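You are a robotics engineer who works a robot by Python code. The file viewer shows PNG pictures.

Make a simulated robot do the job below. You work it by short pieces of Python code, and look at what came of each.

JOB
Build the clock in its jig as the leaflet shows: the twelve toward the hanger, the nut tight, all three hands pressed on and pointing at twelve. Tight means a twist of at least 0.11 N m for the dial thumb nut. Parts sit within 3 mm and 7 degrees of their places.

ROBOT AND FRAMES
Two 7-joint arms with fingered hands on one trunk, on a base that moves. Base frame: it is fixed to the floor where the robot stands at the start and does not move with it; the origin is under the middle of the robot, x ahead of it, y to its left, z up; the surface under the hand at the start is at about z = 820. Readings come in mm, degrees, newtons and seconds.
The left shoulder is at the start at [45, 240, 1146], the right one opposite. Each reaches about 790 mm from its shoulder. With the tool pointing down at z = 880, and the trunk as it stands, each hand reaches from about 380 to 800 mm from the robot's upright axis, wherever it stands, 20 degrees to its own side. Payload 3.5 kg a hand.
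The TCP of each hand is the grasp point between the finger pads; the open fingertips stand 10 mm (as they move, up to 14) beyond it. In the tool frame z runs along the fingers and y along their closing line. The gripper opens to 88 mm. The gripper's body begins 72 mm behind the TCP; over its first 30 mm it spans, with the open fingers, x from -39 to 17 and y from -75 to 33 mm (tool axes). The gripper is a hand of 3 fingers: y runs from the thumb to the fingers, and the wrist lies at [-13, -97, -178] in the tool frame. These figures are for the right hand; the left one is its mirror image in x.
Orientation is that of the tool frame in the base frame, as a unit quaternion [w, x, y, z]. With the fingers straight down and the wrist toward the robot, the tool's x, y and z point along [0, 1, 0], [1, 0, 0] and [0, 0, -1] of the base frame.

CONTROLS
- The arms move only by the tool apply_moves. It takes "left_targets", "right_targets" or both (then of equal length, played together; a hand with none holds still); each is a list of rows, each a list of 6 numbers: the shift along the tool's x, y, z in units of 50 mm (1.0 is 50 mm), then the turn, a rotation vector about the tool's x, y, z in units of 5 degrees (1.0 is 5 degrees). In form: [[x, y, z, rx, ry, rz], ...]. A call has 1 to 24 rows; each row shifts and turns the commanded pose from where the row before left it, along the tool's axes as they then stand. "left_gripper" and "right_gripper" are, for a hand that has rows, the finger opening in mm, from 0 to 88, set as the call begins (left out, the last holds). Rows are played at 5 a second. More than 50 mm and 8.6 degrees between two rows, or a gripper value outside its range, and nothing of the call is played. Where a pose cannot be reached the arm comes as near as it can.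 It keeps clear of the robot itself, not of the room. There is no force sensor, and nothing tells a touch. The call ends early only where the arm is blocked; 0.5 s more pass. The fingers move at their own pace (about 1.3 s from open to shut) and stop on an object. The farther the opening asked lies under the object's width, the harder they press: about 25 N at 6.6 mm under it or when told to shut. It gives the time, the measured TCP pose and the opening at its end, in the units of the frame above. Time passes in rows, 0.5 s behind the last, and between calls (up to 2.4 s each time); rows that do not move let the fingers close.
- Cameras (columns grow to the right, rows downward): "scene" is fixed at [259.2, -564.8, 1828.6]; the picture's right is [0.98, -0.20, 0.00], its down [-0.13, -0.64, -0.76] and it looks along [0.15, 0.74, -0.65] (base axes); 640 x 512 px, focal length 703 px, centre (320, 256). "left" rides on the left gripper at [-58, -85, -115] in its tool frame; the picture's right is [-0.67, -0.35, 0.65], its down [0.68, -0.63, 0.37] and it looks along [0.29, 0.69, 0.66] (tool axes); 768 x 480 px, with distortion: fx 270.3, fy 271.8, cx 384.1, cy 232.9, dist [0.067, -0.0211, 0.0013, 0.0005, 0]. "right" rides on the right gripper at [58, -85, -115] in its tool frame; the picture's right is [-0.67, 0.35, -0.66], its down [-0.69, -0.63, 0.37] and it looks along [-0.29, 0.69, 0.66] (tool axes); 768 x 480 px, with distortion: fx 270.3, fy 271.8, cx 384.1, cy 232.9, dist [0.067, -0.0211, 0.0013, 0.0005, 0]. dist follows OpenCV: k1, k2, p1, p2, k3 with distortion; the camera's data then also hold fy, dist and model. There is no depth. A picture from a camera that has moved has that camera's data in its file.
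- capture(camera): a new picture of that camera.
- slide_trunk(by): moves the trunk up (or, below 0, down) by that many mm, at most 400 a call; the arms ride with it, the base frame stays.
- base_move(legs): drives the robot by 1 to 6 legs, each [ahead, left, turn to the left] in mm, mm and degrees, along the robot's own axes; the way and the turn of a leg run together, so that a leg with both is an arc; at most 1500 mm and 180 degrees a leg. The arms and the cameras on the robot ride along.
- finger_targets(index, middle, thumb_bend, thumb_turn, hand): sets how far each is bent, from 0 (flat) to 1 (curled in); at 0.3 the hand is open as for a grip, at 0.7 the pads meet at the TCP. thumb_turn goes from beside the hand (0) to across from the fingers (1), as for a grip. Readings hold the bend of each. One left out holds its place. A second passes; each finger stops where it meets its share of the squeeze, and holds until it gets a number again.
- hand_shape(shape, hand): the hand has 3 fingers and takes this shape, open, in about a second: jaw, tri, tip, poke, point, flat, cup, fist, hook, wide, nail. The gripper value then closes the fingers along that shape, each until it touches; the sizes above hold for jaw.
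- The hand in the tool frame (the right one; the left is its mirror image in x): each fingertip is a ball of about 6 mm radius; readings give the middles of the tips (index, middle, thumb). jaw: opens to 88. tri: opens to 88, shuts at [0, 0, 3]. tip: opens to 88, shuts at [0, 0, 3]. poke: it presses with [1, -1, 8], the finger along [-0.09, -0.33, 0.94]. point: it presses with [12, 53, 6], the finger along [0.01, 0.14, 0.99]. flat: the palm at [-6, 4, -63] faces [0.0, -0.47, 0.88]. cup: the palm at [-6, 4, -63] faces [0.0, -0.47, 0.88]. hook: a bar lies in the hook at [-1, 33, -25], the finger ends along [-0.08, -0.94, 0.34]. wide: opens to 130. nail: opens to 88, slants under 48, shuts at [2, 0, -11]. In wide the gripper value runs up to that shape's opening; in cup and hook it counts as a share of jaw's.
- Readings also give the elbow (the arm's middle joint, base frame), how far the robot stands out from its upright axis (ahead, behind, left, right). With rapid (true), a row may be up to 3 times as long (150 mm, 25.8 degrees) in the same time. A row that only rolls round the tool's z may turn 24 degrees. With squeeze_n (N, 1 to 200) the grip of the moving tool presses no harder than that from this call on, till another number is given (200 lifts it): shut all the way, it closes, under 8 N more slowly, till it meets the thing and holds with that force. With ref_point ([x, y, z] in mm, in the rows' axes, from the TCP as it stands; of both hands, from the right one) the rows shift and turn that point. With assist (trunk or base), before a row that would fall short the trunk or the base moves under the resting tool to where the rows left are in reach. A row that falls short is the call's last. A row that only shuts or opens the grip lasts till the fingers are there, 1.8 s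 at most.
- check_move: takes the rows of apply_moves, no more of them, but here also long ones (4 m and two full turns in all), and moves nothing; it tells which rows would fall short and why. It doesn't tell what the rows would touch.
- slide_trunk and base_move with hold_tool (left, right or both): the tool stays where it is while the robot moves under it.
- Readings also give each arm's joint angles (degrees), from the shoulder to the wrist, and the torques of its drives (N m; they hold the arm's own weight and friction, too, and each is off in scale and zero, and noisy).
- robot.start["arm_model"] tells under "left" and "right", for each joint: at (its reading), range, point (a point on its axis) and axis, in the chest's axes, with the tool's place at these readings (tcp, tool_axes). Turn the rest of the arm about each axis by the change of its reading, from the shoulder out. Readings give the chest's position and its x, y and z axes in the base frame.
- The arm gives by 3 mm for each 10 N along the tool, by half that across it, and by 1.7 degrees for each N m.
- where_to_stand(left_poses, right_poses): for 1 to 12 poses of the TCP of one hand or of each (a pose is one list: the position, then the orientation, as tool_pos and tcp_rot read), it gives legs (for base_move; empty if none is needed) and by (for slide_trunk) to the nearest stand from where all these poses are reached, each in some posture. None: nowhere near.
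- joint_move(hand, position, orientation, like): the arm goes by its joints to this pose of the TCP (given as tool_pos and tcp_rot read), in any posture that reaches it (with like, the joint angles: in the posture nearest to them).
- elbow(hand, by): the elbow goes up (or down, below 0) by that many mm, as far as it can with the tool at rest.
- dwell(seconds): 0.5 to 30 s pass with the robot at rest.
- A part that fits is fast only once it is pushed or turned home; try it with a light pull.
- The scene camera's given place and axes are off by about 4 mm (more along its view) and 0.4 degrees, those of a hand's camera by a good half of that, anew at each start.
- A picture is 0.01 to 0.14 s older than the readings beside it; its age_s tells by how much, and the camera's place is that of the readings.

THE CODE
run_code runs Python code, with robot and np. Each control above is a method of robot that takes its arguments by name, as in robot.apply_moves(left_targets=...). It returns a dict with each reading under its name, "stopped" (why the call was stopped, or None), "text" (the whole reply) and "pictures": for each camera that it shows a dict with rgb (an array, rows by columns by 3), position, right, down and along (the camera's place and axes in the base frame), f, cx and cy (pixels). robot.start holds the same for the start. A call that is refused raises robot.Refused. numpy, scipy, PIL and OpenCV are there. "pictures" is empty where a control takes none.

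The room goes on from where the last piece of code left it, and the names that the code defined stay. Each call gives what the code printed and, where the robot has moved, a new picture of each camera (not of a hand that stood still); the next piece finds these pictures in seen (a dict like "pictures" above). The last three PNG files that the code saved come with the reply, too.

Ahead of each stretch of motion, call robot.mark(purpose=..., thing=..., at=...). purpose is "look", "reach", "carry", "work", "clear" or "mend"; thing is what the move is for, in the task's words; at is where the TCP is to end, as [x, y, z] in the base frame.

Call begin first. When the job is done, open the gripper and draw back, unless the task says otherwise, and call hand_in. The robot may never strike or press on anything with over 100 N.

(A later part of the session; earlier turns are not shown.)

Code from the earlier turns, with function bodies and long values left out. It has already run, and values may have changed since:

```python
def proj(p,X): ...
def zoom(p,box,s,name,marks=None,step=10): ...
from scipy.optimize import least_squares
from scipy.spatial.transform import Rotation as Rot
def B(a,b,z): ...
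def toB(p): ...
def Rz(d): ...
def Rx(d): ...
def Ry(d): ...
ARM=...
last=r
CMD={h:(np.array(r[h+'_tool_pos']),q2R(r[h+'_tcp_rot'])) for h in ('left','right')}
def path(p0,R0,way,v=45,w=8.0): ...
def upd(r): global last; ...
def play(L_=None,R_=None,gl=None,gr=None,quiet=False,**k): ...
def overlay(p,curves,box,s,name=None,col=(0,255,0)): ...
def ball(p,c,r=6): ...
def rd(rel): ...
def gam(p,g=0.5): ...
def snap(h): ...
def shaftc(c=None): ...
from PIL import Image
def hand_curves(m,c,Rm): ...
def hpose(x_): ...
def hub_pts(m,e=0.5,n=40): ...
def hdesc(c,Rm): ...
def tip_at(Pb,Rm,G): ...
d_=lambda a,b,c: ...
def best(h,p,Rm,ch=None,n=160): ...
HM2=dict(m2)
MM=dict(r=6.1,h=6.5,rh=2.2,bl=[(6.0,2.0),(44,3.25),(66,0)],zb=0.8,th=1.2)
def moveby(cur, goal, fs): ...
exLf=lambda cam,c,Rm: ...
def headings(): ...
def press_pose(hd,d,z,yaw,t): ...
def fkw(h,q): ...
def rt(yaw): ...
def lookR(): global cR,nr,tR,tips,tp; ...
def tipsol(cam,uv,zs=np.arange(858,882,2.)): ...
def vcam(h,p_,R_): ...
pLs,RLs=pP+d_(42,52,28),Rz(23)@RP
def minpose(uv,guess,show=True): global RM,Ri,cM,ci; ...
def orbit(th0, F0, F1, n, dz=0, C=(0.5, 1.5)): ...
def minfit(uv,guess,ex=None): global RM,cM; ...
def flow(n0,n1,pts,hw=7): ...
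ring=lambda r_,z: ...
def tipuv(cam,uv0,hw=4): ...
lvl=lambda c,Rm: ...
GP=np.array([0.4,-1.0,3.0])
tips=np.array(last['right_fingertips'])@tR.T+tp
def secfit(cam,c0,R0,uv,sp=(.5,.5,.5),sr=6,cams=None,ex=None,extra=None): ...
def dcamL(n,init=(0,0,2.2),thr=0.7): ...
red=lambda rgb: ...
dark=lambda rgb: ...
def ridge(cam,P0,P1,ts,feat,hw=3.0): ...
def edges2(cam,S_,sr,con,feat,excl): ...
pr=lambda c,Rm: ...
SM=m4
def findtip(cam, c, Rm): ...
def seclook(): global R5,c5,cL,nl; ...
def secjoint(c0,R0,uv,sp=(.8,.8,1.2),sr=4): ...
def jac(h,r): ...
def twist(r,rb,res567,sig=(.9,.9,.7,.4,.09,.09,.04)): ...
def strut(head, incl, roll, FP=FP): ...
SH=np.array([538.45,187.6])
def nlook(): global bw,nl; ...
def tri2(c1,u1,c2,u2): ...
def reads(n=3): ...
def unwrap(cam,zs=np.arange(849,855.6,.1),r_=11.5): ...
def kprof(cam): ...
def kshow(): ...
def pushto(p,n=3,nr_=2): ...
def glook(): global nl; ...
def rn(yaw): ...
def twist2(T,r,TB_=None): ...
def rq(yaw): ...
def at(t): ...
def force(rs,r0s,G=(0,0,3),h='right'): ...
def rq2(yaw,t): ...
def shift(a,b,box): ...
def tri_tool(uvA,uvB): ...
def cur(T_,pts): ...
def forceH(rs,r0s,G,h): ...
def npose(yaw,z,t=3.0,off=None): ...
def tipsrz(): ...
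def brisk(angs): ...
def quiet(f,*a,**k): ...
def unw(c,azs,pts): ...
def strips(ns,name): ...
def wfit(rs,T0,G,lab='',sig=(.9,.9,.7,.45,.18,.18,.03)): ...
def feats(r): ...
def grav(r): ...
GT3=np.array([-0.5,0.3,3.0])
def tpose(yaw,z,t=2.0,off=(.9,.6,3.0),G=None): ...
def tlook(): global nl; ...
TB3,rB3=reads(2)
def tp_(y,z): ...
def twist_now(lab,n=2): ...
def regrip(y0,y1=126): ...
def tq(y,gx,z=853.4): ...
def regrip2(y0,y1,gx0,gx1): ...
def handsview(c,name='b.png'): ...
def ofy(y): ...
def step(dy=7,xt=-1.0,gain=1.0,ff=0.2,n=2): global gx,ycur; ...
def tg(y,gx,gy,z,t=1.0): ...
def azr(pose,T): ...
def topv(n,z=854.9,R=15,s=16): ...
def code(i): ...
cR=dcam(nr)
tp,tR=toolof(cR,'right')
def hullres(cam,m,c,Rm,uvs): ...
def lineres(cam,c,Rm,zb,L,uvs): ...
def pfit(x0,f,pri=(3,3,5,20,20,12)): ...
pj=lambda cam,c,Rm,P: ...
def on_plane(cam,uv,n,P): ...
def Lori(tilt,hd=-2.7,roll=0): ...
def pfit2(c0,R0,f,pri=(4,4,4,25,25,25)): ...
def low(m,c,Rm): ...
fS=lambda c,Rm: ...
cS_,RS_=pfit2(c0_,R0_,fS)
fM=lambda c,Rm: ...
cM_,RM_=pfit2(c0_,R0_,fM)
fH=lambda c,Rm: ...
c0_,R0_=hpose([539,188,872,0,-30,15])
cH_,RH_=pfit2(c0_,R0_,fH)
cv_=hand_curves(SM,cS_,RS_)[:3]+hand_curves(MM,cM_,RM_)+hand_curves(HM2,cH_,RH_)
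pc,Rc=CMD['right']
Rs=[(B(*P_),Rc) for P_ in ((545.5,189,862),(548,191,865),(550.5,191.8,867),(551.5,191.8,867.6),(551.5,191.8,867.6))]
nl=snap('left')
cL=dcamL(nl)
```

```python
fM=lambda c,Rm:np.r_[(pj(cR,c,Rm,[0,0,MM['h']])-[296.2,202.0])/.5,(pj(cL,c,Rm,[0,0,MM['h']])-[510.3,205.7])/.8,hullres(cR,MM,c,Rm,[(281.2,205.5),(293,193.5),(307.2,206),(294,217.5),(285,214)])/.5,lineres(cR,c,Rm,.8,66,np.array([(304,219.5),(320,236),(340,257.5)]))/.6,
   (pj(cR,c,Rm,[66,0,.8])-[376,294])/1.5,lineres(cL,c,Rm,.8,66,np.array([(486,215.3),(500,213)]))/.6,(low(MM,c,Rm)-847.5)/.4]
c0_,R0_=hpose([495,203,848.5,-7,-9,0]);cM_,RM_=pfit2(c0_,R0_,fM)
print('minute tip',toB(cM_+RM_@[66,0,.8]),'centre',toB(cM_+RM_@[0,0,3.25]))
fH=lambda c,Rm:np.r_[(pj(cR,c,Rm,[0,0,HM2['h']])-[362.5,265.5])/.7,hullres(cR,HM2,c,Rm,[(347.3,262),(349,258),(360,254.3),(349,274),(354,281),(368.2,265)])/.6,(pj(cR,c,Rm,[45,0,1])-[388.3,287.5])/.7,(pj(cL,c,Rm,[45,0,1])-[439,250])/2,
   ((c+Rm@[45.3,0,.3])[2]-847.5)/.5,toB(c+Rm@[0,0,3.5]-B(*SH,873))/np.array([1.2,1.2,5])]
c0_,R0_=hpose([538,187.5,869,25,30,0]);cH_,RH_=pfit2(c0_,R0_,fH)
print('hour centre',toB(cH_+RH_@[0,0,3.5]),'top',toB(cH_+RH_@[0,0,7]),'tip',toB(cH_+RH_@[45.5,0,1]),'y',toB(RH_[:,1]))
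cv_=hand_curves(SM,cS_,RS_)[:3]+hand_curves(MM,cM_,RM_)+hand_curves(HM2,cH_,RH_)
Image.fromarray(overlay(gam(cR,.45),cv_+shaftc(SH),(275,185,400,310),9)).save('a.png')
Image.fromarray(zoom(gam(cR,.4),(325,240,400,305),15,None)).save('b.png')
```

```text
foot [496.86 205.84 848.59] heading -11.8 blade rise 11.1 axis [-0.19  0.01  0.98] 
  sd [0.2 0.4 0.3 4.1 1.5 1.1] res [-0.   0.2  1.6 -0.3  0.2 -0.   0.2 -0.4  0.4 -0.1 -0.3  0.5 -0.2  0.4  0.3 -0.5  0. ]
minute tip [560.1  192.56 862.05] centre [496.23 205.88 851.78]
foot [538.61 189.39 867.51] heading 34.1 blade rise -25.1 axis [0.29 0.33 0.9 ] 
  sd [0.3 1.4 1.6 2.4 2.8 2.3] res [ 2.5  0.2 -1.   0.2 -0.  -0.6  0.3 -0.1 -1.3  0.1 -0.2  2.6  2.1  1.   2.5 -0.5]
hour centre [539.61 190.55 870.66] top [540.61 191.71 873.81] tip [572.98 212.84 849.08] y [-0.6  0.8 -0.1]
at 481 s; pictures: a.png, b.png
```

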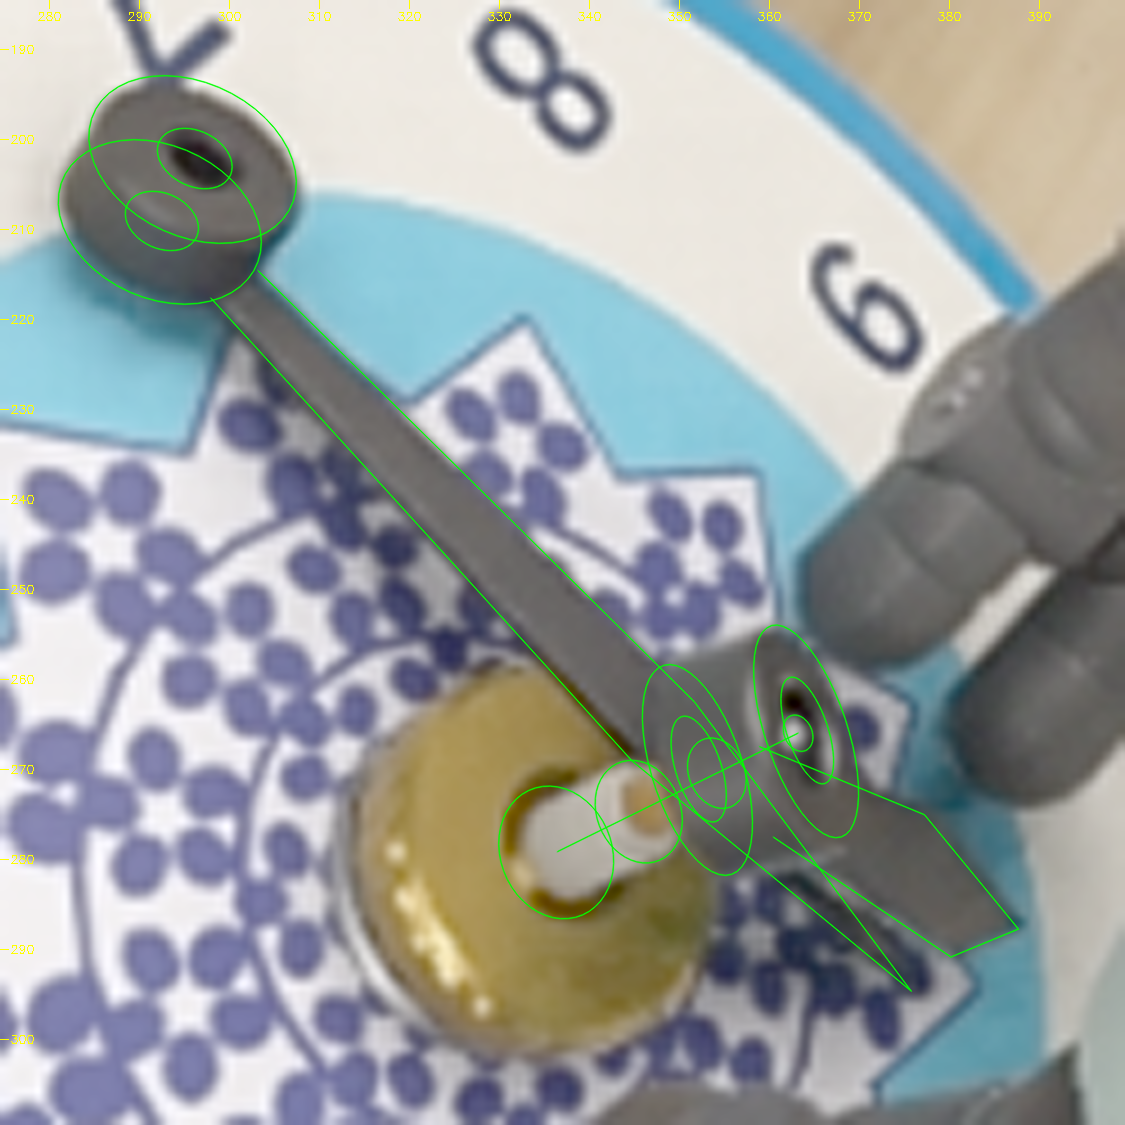

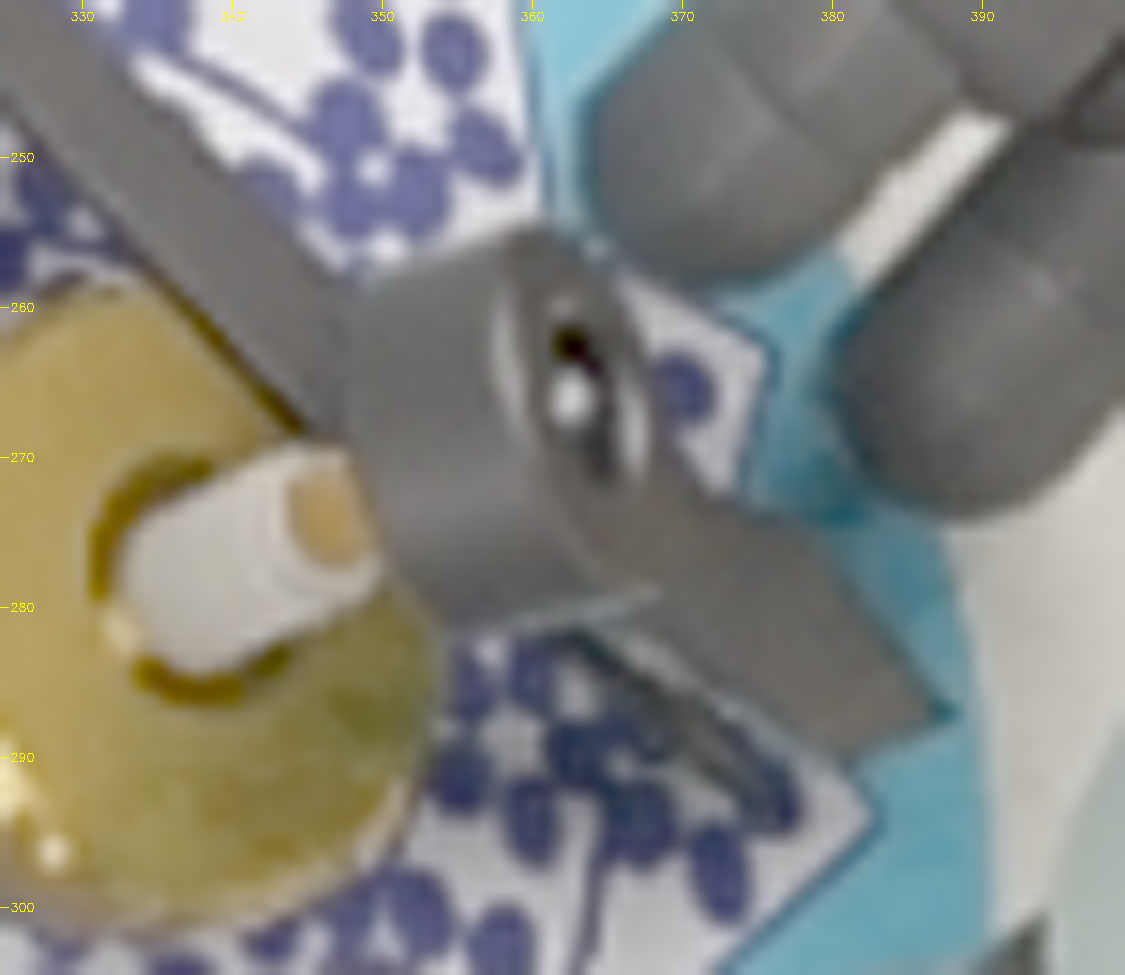

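```python
fH2=lambda c,Rm:np.r_[fH(c,Rm)[:-3],toB(c+Rm@[0,0,3.5]-B(*SH,873.5))/np.array([.35,.35,3])]
cH_,RH_=pfit2(*hpose([537.1,186.9,870.7,35,31,0]),fH2)
print('hour centre',toB(cH_+RH_@[0,0,3.5]),'top',toB(cH_+RH_@[0,0,7]),'tip',toB(cH_+RH_@[45.5,0,1]),'y',toB(RH_[:,1]))
def lean(yaw,l,t=2): return rd(yaw)@Ry(l)@Rx(-t)
for yw,l in ((124,0),(124,10),(124,-10),(124,15),(124,-15),(90,0),(90,16),(90,-16),(90,25),(90,-25)):
    R_=lean(yw,l);p_=B(539,188,875.5)-R_@GP if yw>100 else B(520,138,853.5)-R_@GP
    print(yw,l,'wristward',toB(-R_[:,2]).round(2),best('right',p_,R_))
print(ARM['right']['rng'].T)
```

```text
foot [537.61 186.62 870.71] heading 35.2 blade rise -26.3 axis [0.26 0.39 0.88] 
  sd [0.3 0.5 0.6 2.1 3.1 2.1] res [ 2.9 -0.  -1.4  0.6 -0.2 -0.5 -0.2 -0.2 -2.1  0.1 -0.2  0.4  6.8  0.2  1.1  0.1]
hour centre [538.51 187.98 873.8 ] top [539.42 189.35 876.9 ] tip [571.19 210.55 851.45] y [-0.63  0.76 -0.15]
124 0 wristward [ 0.02 -0.03  1.  ] 36 [77, 13, -53, 58, 128, -98, -43] ez1047          | 42 [91, 19, -84, 58, -72, 77, 78] ez1115
124 10 wristward [0.16 0.07 0.98] 27 [80, 4, -45, 40, 130, -114, -38] ez1056          | 33 [93, 10, -86, 40, -73, 94, 70] ez1111
124 -10 wristward [-0.12 -0.13  0.98] 41 [76, 21, -59, 71, 123, -82, -49] ez1048          | 49 [96, 26, -94, 71, -58, 57, 80] ez1146
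124 15 wristward [0.23 0.12 0.97] 21 [88, 0, -55, 23, 143, -116, -42] ez1085          | 21 [94, 2, -89, 23, -74, 107, 61] ez1104
124 -15 wristward [-0.19 -0.17  0.97] 46 [74, 23, -59, 76, 118, -77, -51] ez1040          | 52 [94, 29, -91, 77, -63, 51, 83] ez1140
90 0 wristward [ 0.   -0.03  1.  ] 53 [65, 32, -57, 91, 101, -71, -9] ez1016           | 42 [63, 30, -53, 91, -122, 75, 130] ez1004
90 16 wristward [ 0.28 -0.03  0.96] 46 [63, 23, -47, 76, 116, -89, -8] ez997            | 51 [86, 34, -87, 77, -68, 57, 121] ez1109
90 -16 wristward [-0.28 -0.03  0.96] 41 [47, 21, -38, 103, 77, -87, -9] ez928            | 29 [63, 35, -60, 103, -135, 63, 142] ez1012
90 25 wristward [ 0.42 -0.03  0.91] 41 [63, 18, -41, 66, 122, -101, -5] ez990           | 53 [84, 30, -84, 67, -65, 69, 114] ez1094
90 -25 wristward [-0.42 -0.03  0.91] 36 [46, 24, -43, 108, 66, -80, -10] ez928           | 17 [63, 37, -64, 109, -147, 60, 150] ez1013
[[ -66.  -23. -147.    2. -164. -164. -172.]
 [ 170.  147.  147.  144.  164.  164.  172.]]
at 481 s; pictures: none, as the robot has not moved
```

```python
pc,Rc=CMD['right'];OFF=np.array([0.5,0.2,3.0])
GH=toB(cH_+RH_@[0,0,5.6]);RH1=lean(124,10);axH=toB(-RH1[:,2])
pre=tip_at(GH+OFF+axH*24,RH1,GP)
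Rs=[(pc+[0,0,5],Rc),(pc+d_(-1,-.5,15),Rc),(pc+d_(-3,-2,26),Rz(3)@Rc)];Rs+=path(*Rs[-1],[pre],v=10,w=7.5)
pl,Rl=CMD['left'];Ls=path(pl,Rl,[(pLs+d_(0,8,8),RLs)],v=14,w=6)
print(len(Rs),len(Ls),toB(pre[0]))
robot.mark(purpose="mend",thing="hour hand (take it off the shaft)",at=[float(v) for v in B(*GH)])
play(L_=Ls,R_=Rs)
r=robot.hand_shape(shape='tip',hand='right');upd(r);print(r['right_fingertips'])
lookR();nl=snap('left');cL=dcamL(nl)
cv_=hand_curves(MM,cM_,RM_)+hand_curves(HM2,cH_,RH_)
uv=proj(cR,B(*SH,865))[0].astype(int);Image.fromarray(overlay(gam(cR,.45),cv_+shaftc(SH),(uv[0]-55,uv[1]-50,uv[0]+65,uv[1]+50),10)).save('a.png')
uv=proj(cL,B(*SH,865))[0].astype(int);Image.fromarray(overlay(gam(cL,.6),cv_+shaftc(SH),(uv[0]-50,uv[1]-40,uv[0]+50,uv[1]+50),11)).save('b.png')
```

```text
8 6 [543.74 191.89 905.2 ]
t 483.3 chest [24.6, 126.8, 1147.7]
left [436.1 519.4 875.6] B [600.02 316.12 875.6 ] err [-0.19 -1.85 -1.9 ] rot err [-0.04  0.05 -0.2 ] w 0.2 
   q [59.0, 59.9, -54.5, 77.7, -73.5, 68.3, 88.7] el [93.2, 639.6, 1072.2] tips [[-11.7, 52.0, 0.2], [7.0, -5.3, -48.2], [-15.4, 26.1, -22.2]]
right [430.4 383.7 902.8] B [543.47 192.63 902.8 ] err [-0.53  0.59 -2.4 ] rot err [ 0.16  0.33 -0.15] w 32.0 
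   q [89.1, 10.2, -68.6, 40.8, 151.4, -102.8, -44.4] el [414.8, 98.3, 1107.1] tips [[7.2, 21.2, 3.1], [-6.9, 21.0, 2.8], [-0.3, -22.0, 2.2]]
[[1.1, 47.0, 2.8], [-7.7, -2.6, -37.6], [-0.1, -49.3, 1.5]]
R214 dial seen at [536.89 184.89 848.37] twelve 0.35 tilt [0.33 0.12] n 10 rms 0.24
R214 PT [543.47 193.19 899.27] idx [516.52 231.65 901.49] thumb [571.16 152.38 898.8 ] shaft in tool [ 7.25 -1.94  4.16] cmd-true [-0.22 -1.49  2.98] yaw 123.7 w 78.1 [[1.1, 47.0, 2.8], [-7.7, -2.6, -37.6], [-0.1, -49.3, 1.5]]
L169 dial at [538.82 185.03 848.62] [ 0.17 -0.01 -0.14] n 8 rms 0.21
at 486 s; pictures: scene, right, left, a.png, b.png
```

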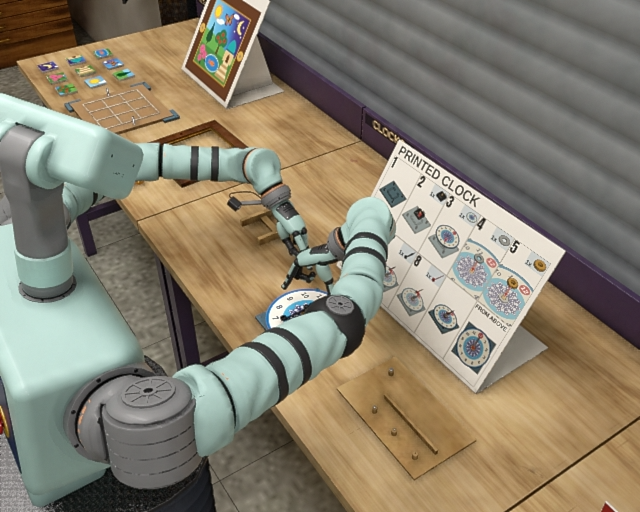

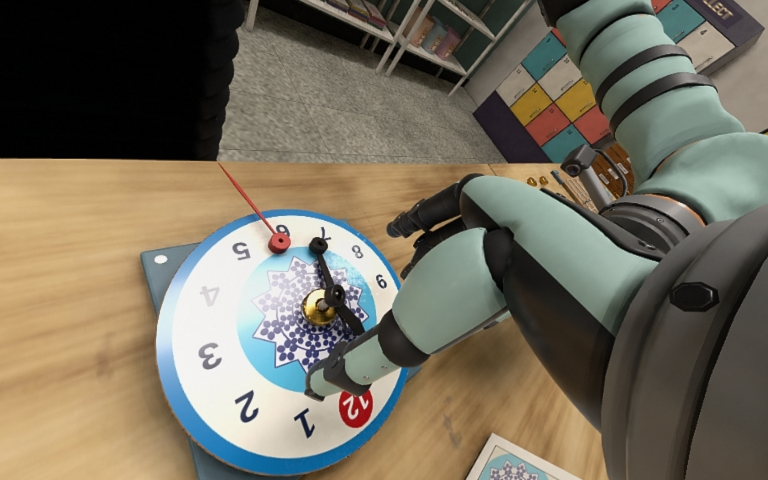

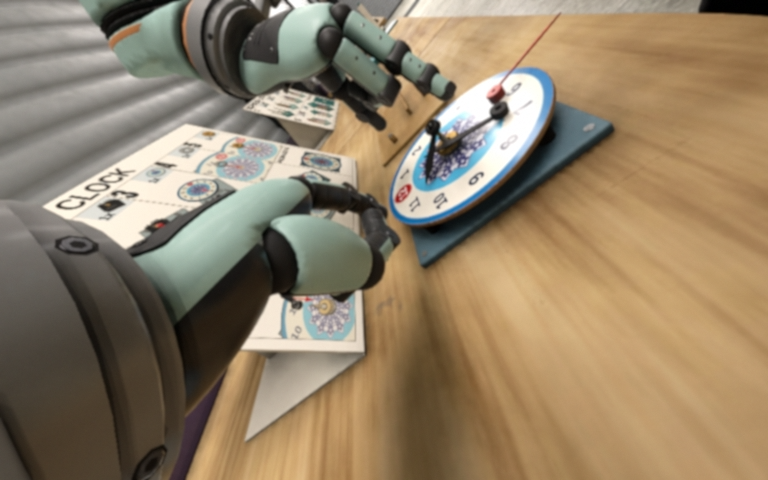

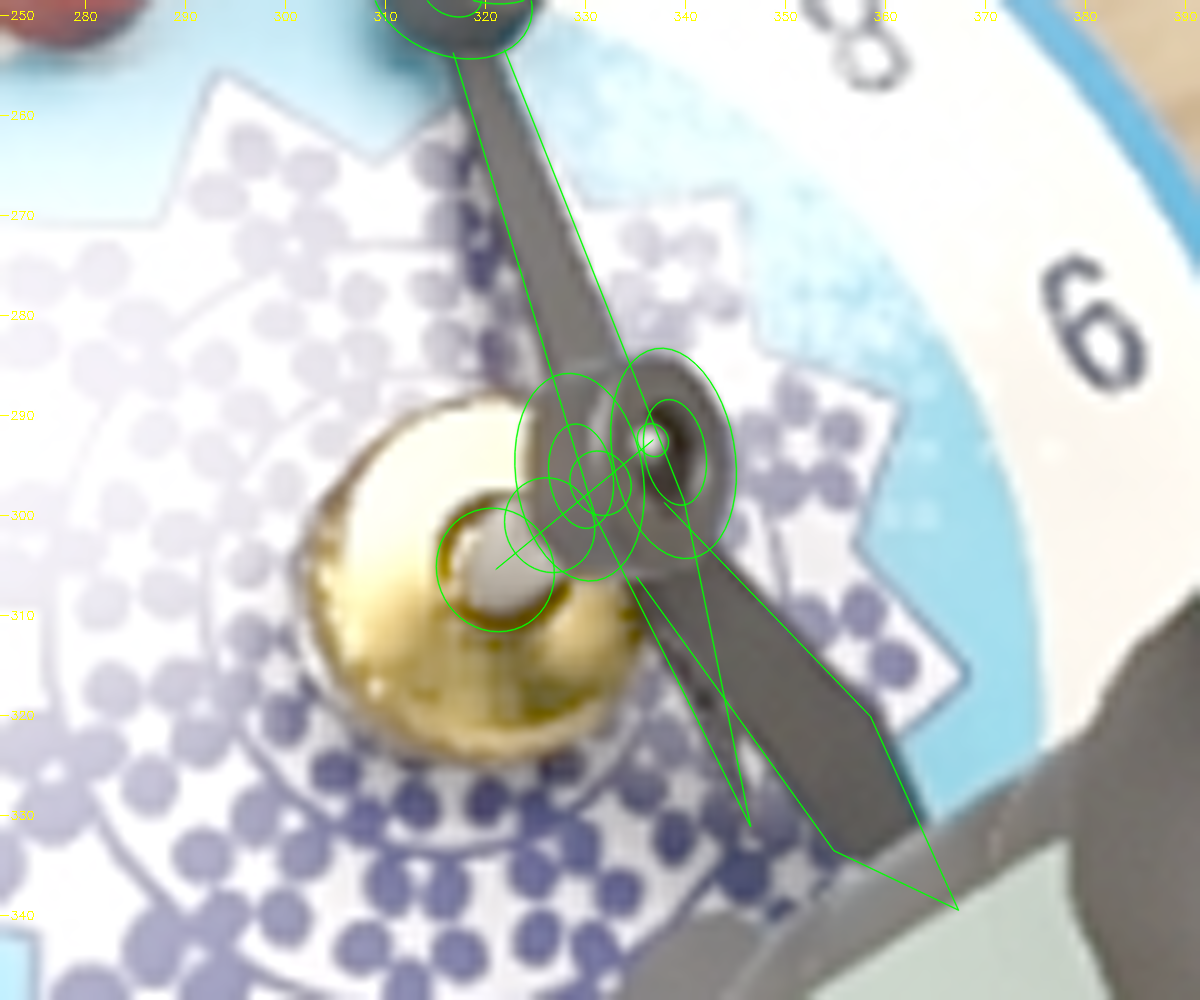

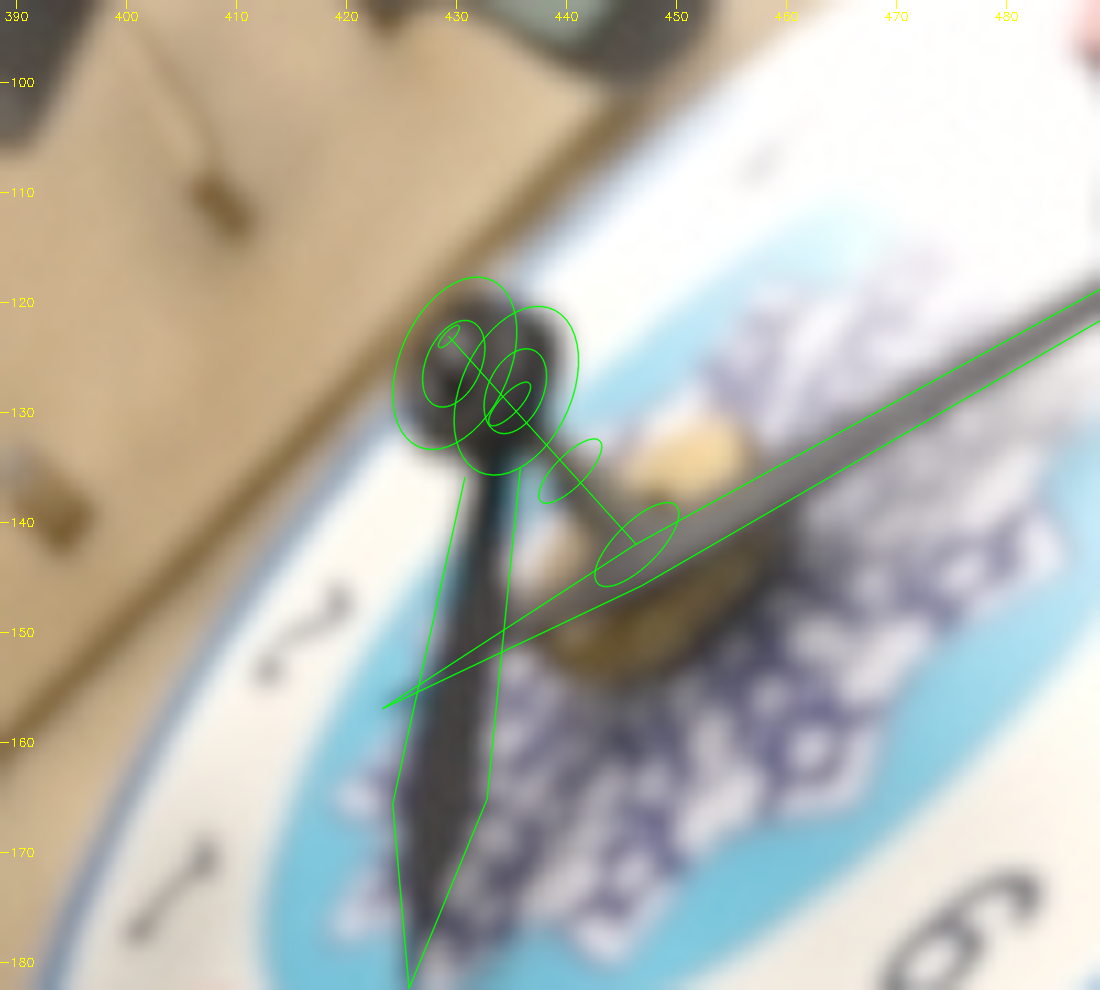

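```python
OFF=toB(CMD['right'][0]-tp);GH=toB(cH_+RH_@[0,0,5.3])+[.2,-.3,-.2];RH1=lean(124.5,10,-2);axH=toB(-RH1[:,2])
g0=toB(CMD['right'][0]+CMD['right'][1]@GP);R0_=CMD['right'][1];rv=Rot.from_matrix(RH1@R0_.T).as_rotvec()
Rs=[tip_at(g0+(GH+OFF-g0)*s,Rot.from_rotvec(rv*min(1,s*1.5)).as_matrix()@R0_,GP) for s in (.12,.32,.56,.78,.93,1)]
play(R_=Rs,gr=24,quiet=True)
lookR();nl=snap('left');cL=dcamL(nl);print('err',GH-toB(tp+tR@GP),'in tool',tR.T@(B(*GH)-tp))
def two(X,cv_,hw=45,g=.5):
    uv=proj(cR,X)[0].astype(int);Image.fromarray(overlay(gam(cR,g),cv_+[ball(cR,tips[k],5.5) for k in (0,2)],(uv[0]-hw,max(0,uv[1]-hw),uv[0]+hw+15,min(480,uv[1]+hw+10)),int(500/hw))).save('a.png')
    uv=proj(cL,X)[0].astype(int);Image.fromarray(overlay(gam(cL,.6),cv_+[ball(cL,tips[k],5.5) for k in (0,2)],(uv[0]-hw,max(0,uv[1]-hw),uv[0]+hw,uv[1]+hw),int(450/hw))).save('b.png')
two(B(*GH),hand_curves(HM2,cH_,RH_))
```

```text
R215 dial seen at [538.58 185.35 847.34] twelve 0.26 tilt [0.23 0.25] n 9 rms 0.15
R215 PT [538.12 188.44 874.99] idx [528.17 202.19 873.91] thumb [548.83 173.01 875.88] shaft in tool [ 0.26 -0.96  3.07] cmd-true [ 0.6  -0.48  3.08] yaw 124.9 w 23.8 [[0.2, 17.0, 3.6], [-7.6, -3.1, -39.7], [0.1, -18.8, 2.7]]
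L170 dial at [539.04 183.86 847.9 ] [ 0.14 -0.17  0.05] n 8 rms 0.19
err [0.81 0.99 0.11] in tool [-0.79 -0.66  2.67]
at 491 s; pictures: scene, right, a.png, b.png
```

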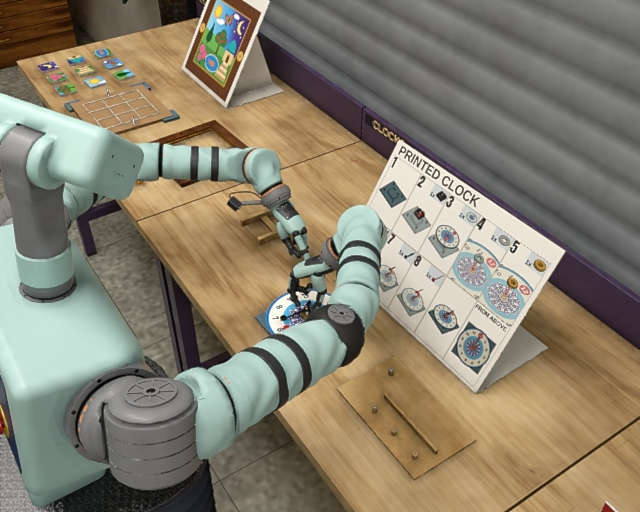

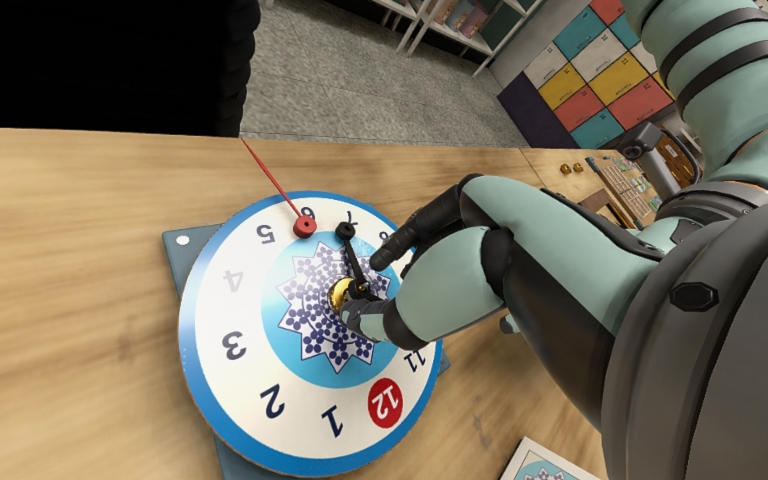

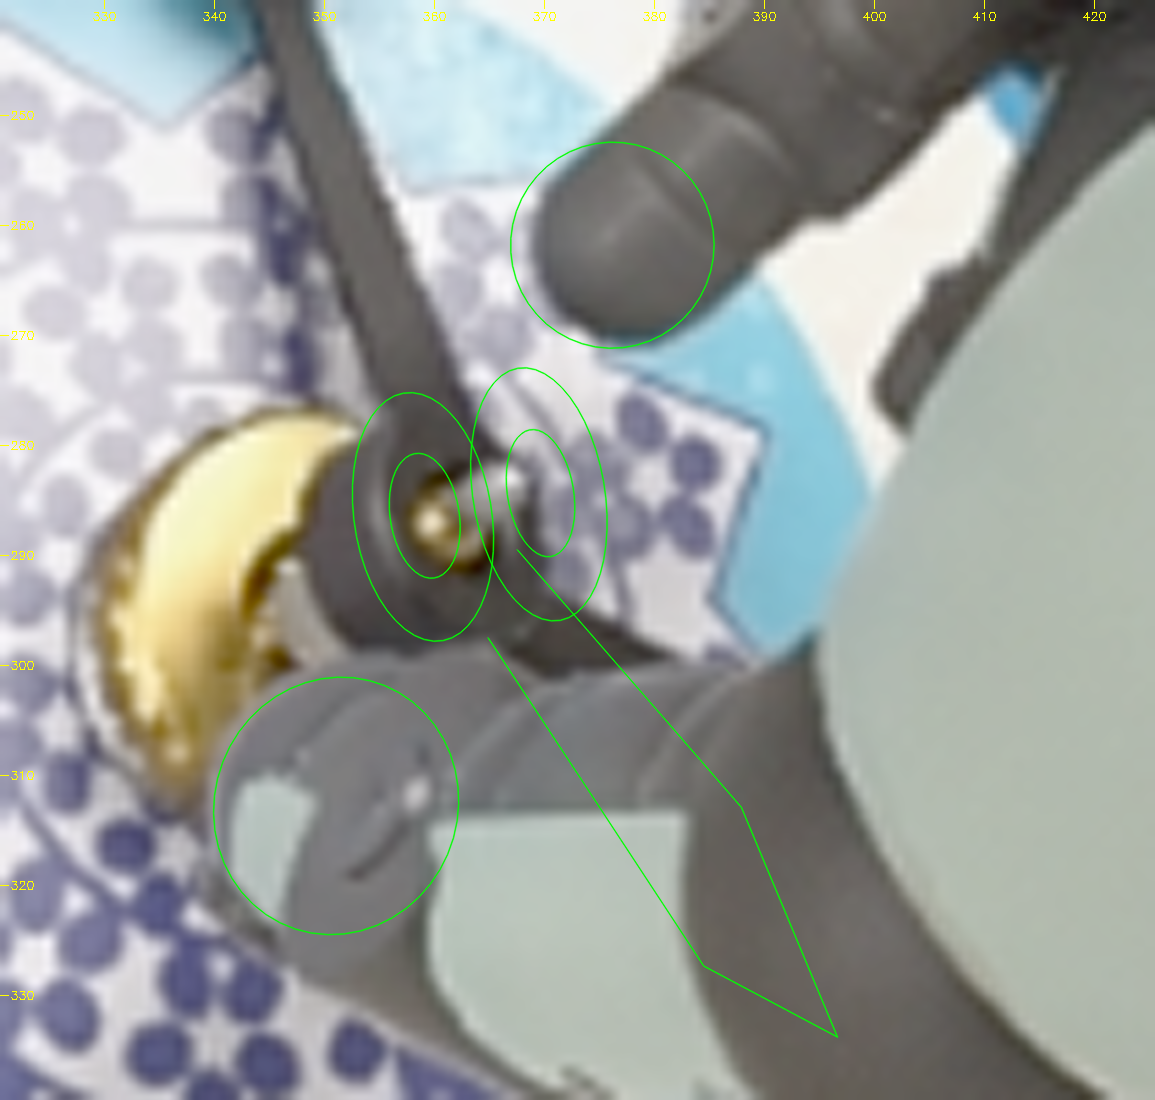

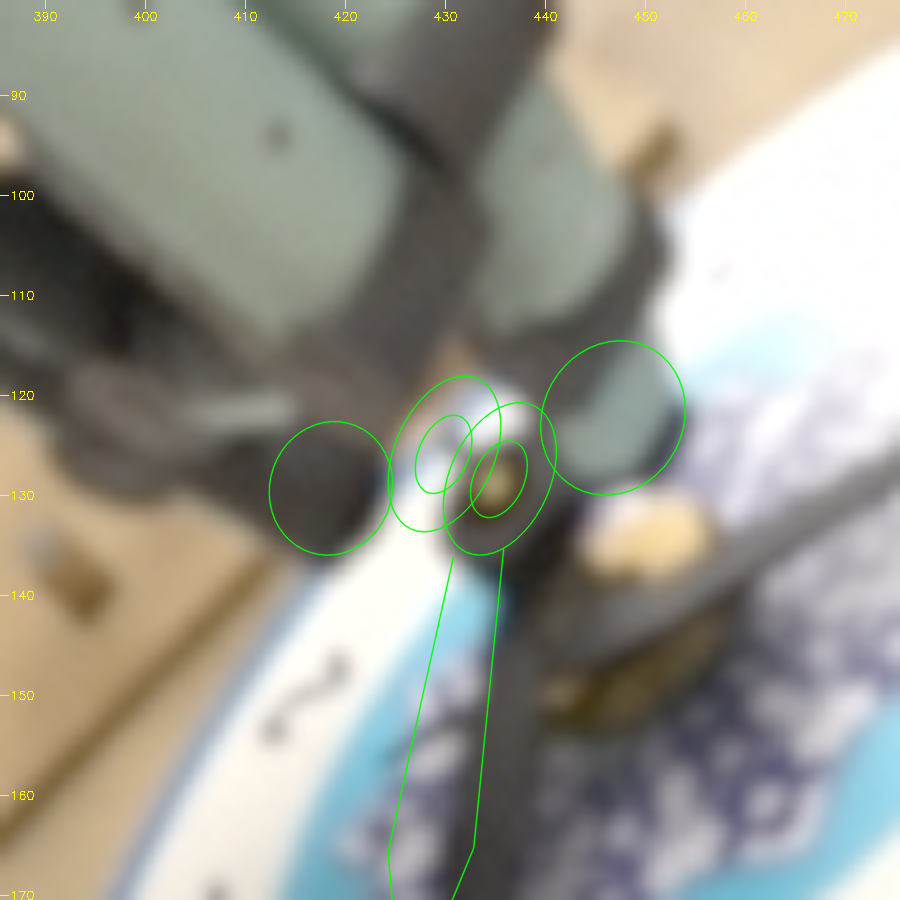

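```python
Image.fromarray(zoom(gam(cL,.6),(405,105,475,200),10,None)).save('c.png')
fH=lambda c,Rm:np.r_[(pj(cR,c,Rm,[0,0,HM2['h']])-[361.6,286.8])/.7,hullres(cR,HM2,c,Rm,[(348,288),(350.5,296),(352,280.5),(369.3,286)])/.7,(pj(cL,c,Rm,[0,0,7])-[435.2,129.5])/.8,lineres(cL,c,Rm,1,45.5,np.array([(436.8,147),(434.3,165)]))/.6,
   (proj(cR,c+Rm@[19,3.9,1.7])[0]-[381,299.5])/np.array([2.5,2.5]),((c+Rm@[45.3,0,.3])[2]-847.5)/1.5,toB(c+Rm@[0,0,3.5]-B(*SH,867))/np.array([.5,.5,3])]
cH_,RH_=pfit2(*hpose([537.8,187,864,42,20,0]),fH)
print('hour centre',toB(cH_+RH_@[0,0,3.5]),'top',toB(cH_+RH_@[0,0,7]),'tip',toB(cH_+RH_@[45.5,0,1]),'y',toB(RH_[:,1]))
two(B(*SH,865),hand_curves(HM2,cH_,RH_)+hand_curves(MM,cM_,RM_)[:1],hw=50)
```

```text
foot [538.33 186.3  864.57] heading 46.4 blade rise -20.3 axis [0.05 0.41 0.91] 
  sd [0.5 0.4 0.5 3.4 4.7 3.9] res [ 3.1 -0.3 -0.6 -0.5 -0.6  0.1 -0.4  0.9 -0.1  0.2 -1.6  0.2  1.1  0.1  0.3  0.3]
hour centre [538.51 187.75 867.75] top [538.7  189.2  870.93] tip [567.82 217.63 849.72] y [-0.76  0.61 -0.23]
at 491 s; pictures: c.png, a.png, b.png
```

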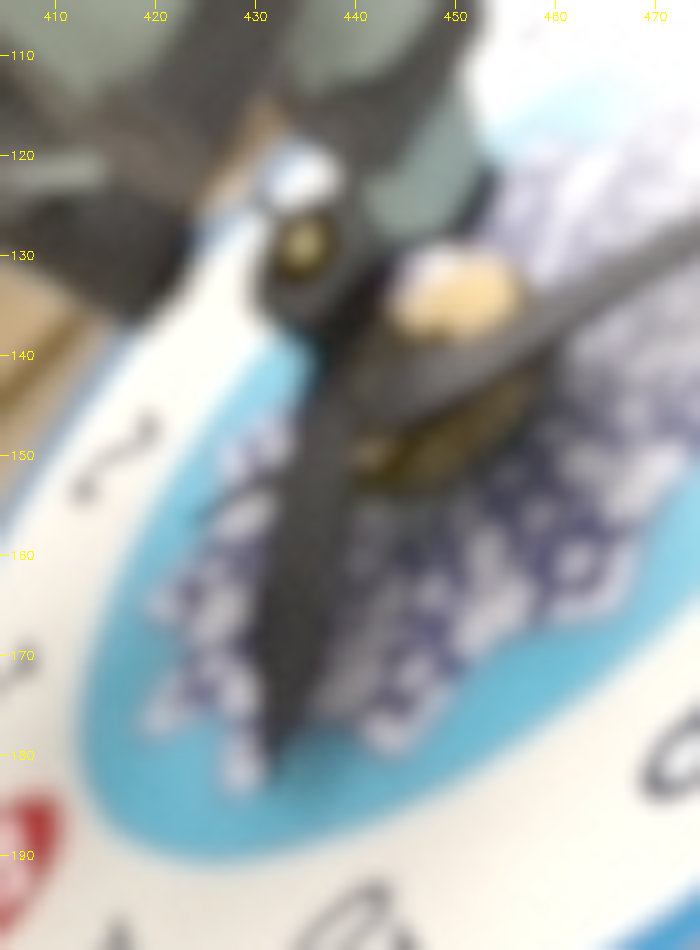

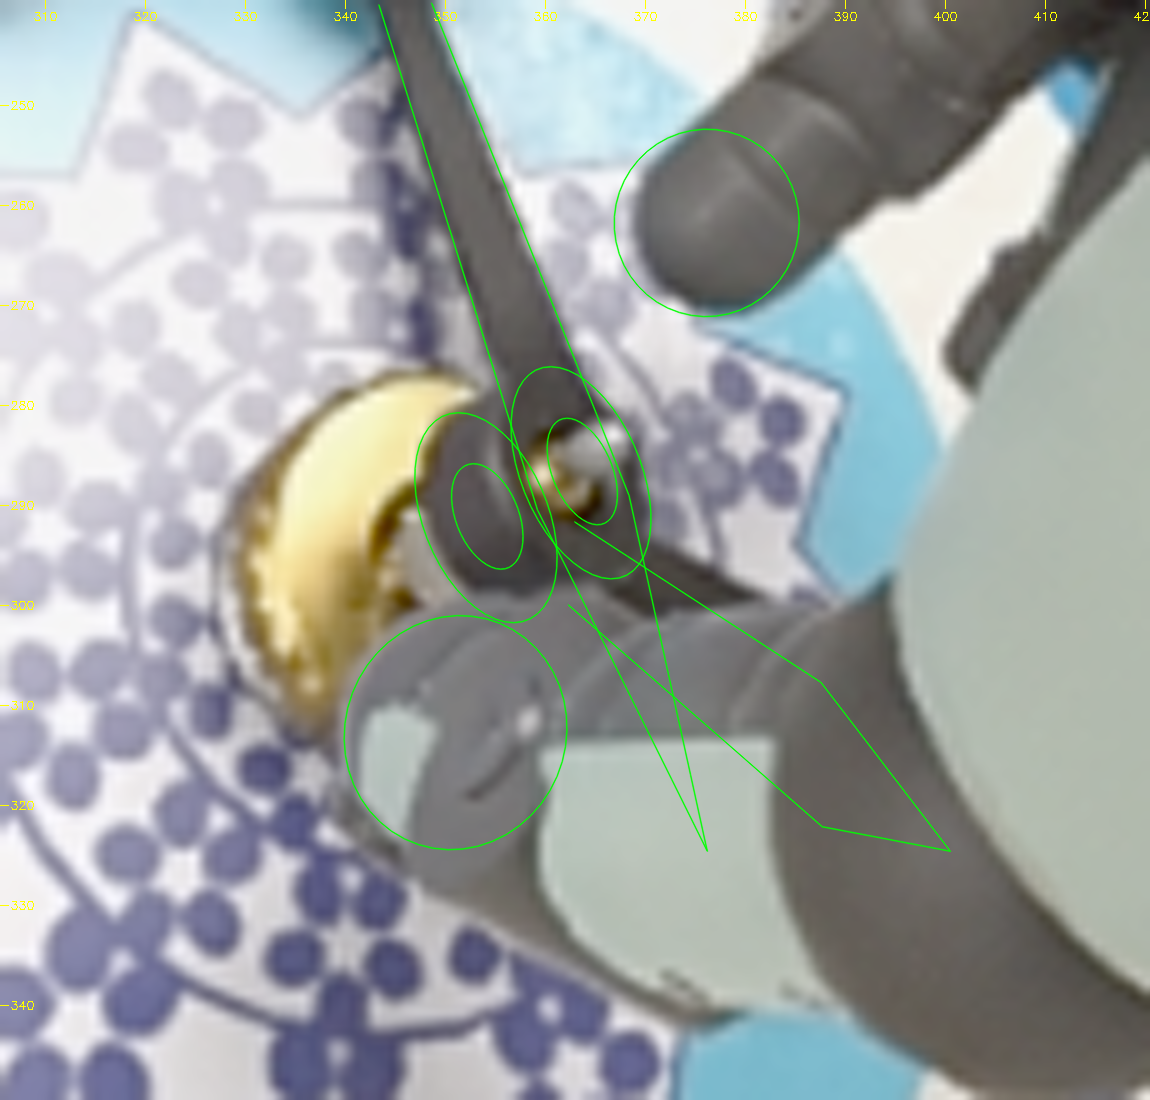

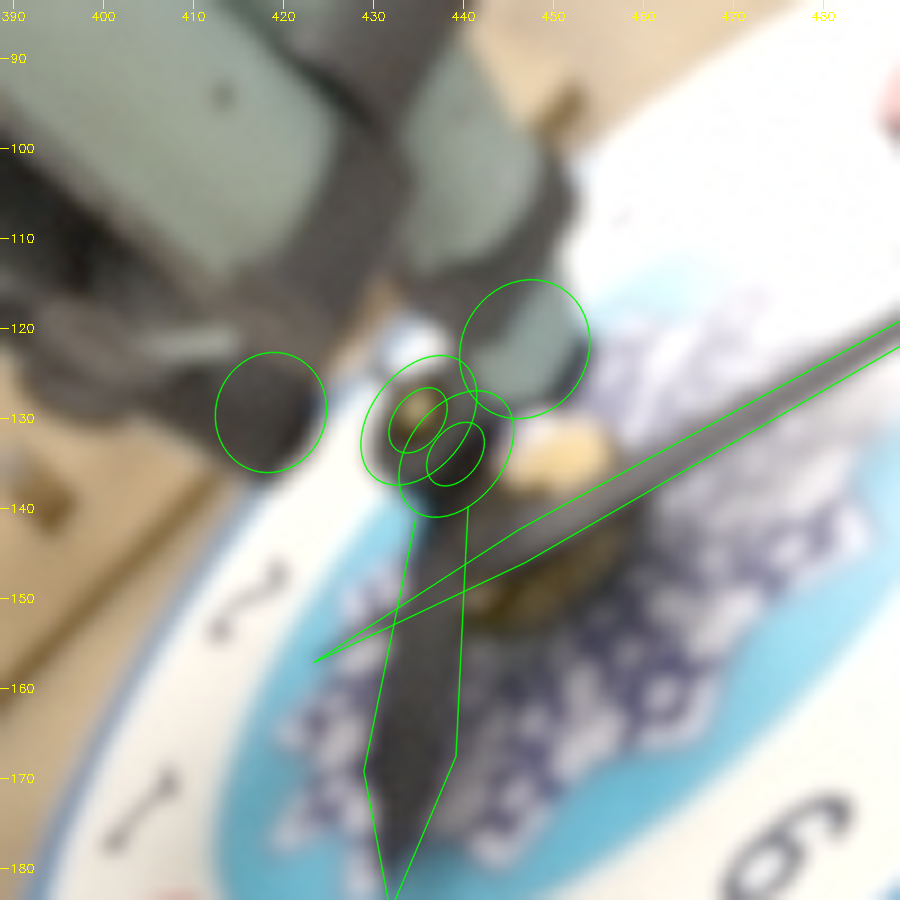

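```python
GH=np.array([538.7,188.1,869.2]);e=GH-toB(tp+tR@GP);print(e);pc,Rc=CMD['right']
play(R_=[(pc+d_(*(e*[.7,.7,.45])),Rc),(pc+d_(*(e*[1,1,.85])),Rc),(pc+d_(*e),Rc)],quiet=True)
lookR();e=GH-toB(tp+tR@GP);print('err',e)
pc,Rc=CMD['right']
if np.abs(e).max()<2:
    play(R_=[(pc+d_(*(e*.7)),Rc)]*6,gr=0,squeeze_n=4,quiet=True)
    lookR();print(last['right_bend'])
nl=snap('left');cL=dcamL(nl);two(B(*SH,865),hand_curves(HM2,cH_,RH_),hw=50)
```

```text
[ 0.33  0.71 -5.88]
R216 dial seen at [538.15 185.31 848.22] twelve 0.28 tilt [0.18 0.33] n 8 rms 0.18
R216 PT [538.98 189.01 869.36] idx [529.03 202.76 868.31] thumb [549.69 173.58 870.21] shaft in tool [ 1.28 -0.93  3.24] cmd-true [ 0.07 -0.34  2.82] yaw 124.9 w 23.8 [[0.2, 17.0, 3.6], [-7.6, -3.1, -39.7], [0.1, -18.8, 2.7]]
err [-0.53  0.13 -0.25]
R217 dial seen at [537.95 185.63 848.25] twelve 0.30 tilt [0.2  0.26] n 11 rms 0.16
R217 PT [538.99 188.88 869.69] idx [531.63 196.51 868.43] thumb [544.91 180.56 869.37] shaft in tool [ 1.21 -0.83  3.23] cmd-true [-0.3  -0.12  2.32] yaw 124.9 w 3.4 [[1.5, 10.5, 4.2], [-6.7, -2.9, -46.1], [-0.2, -10.2, 3.6]]
[0.64, 0.98, 0.68, 1.0]
L171 dial at [539.27 182.6  847.11] [-0.03 -0.35  0.24] n 9 rms 0.24
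at 494 s; pictures: scene, right, a.png, b.png
```

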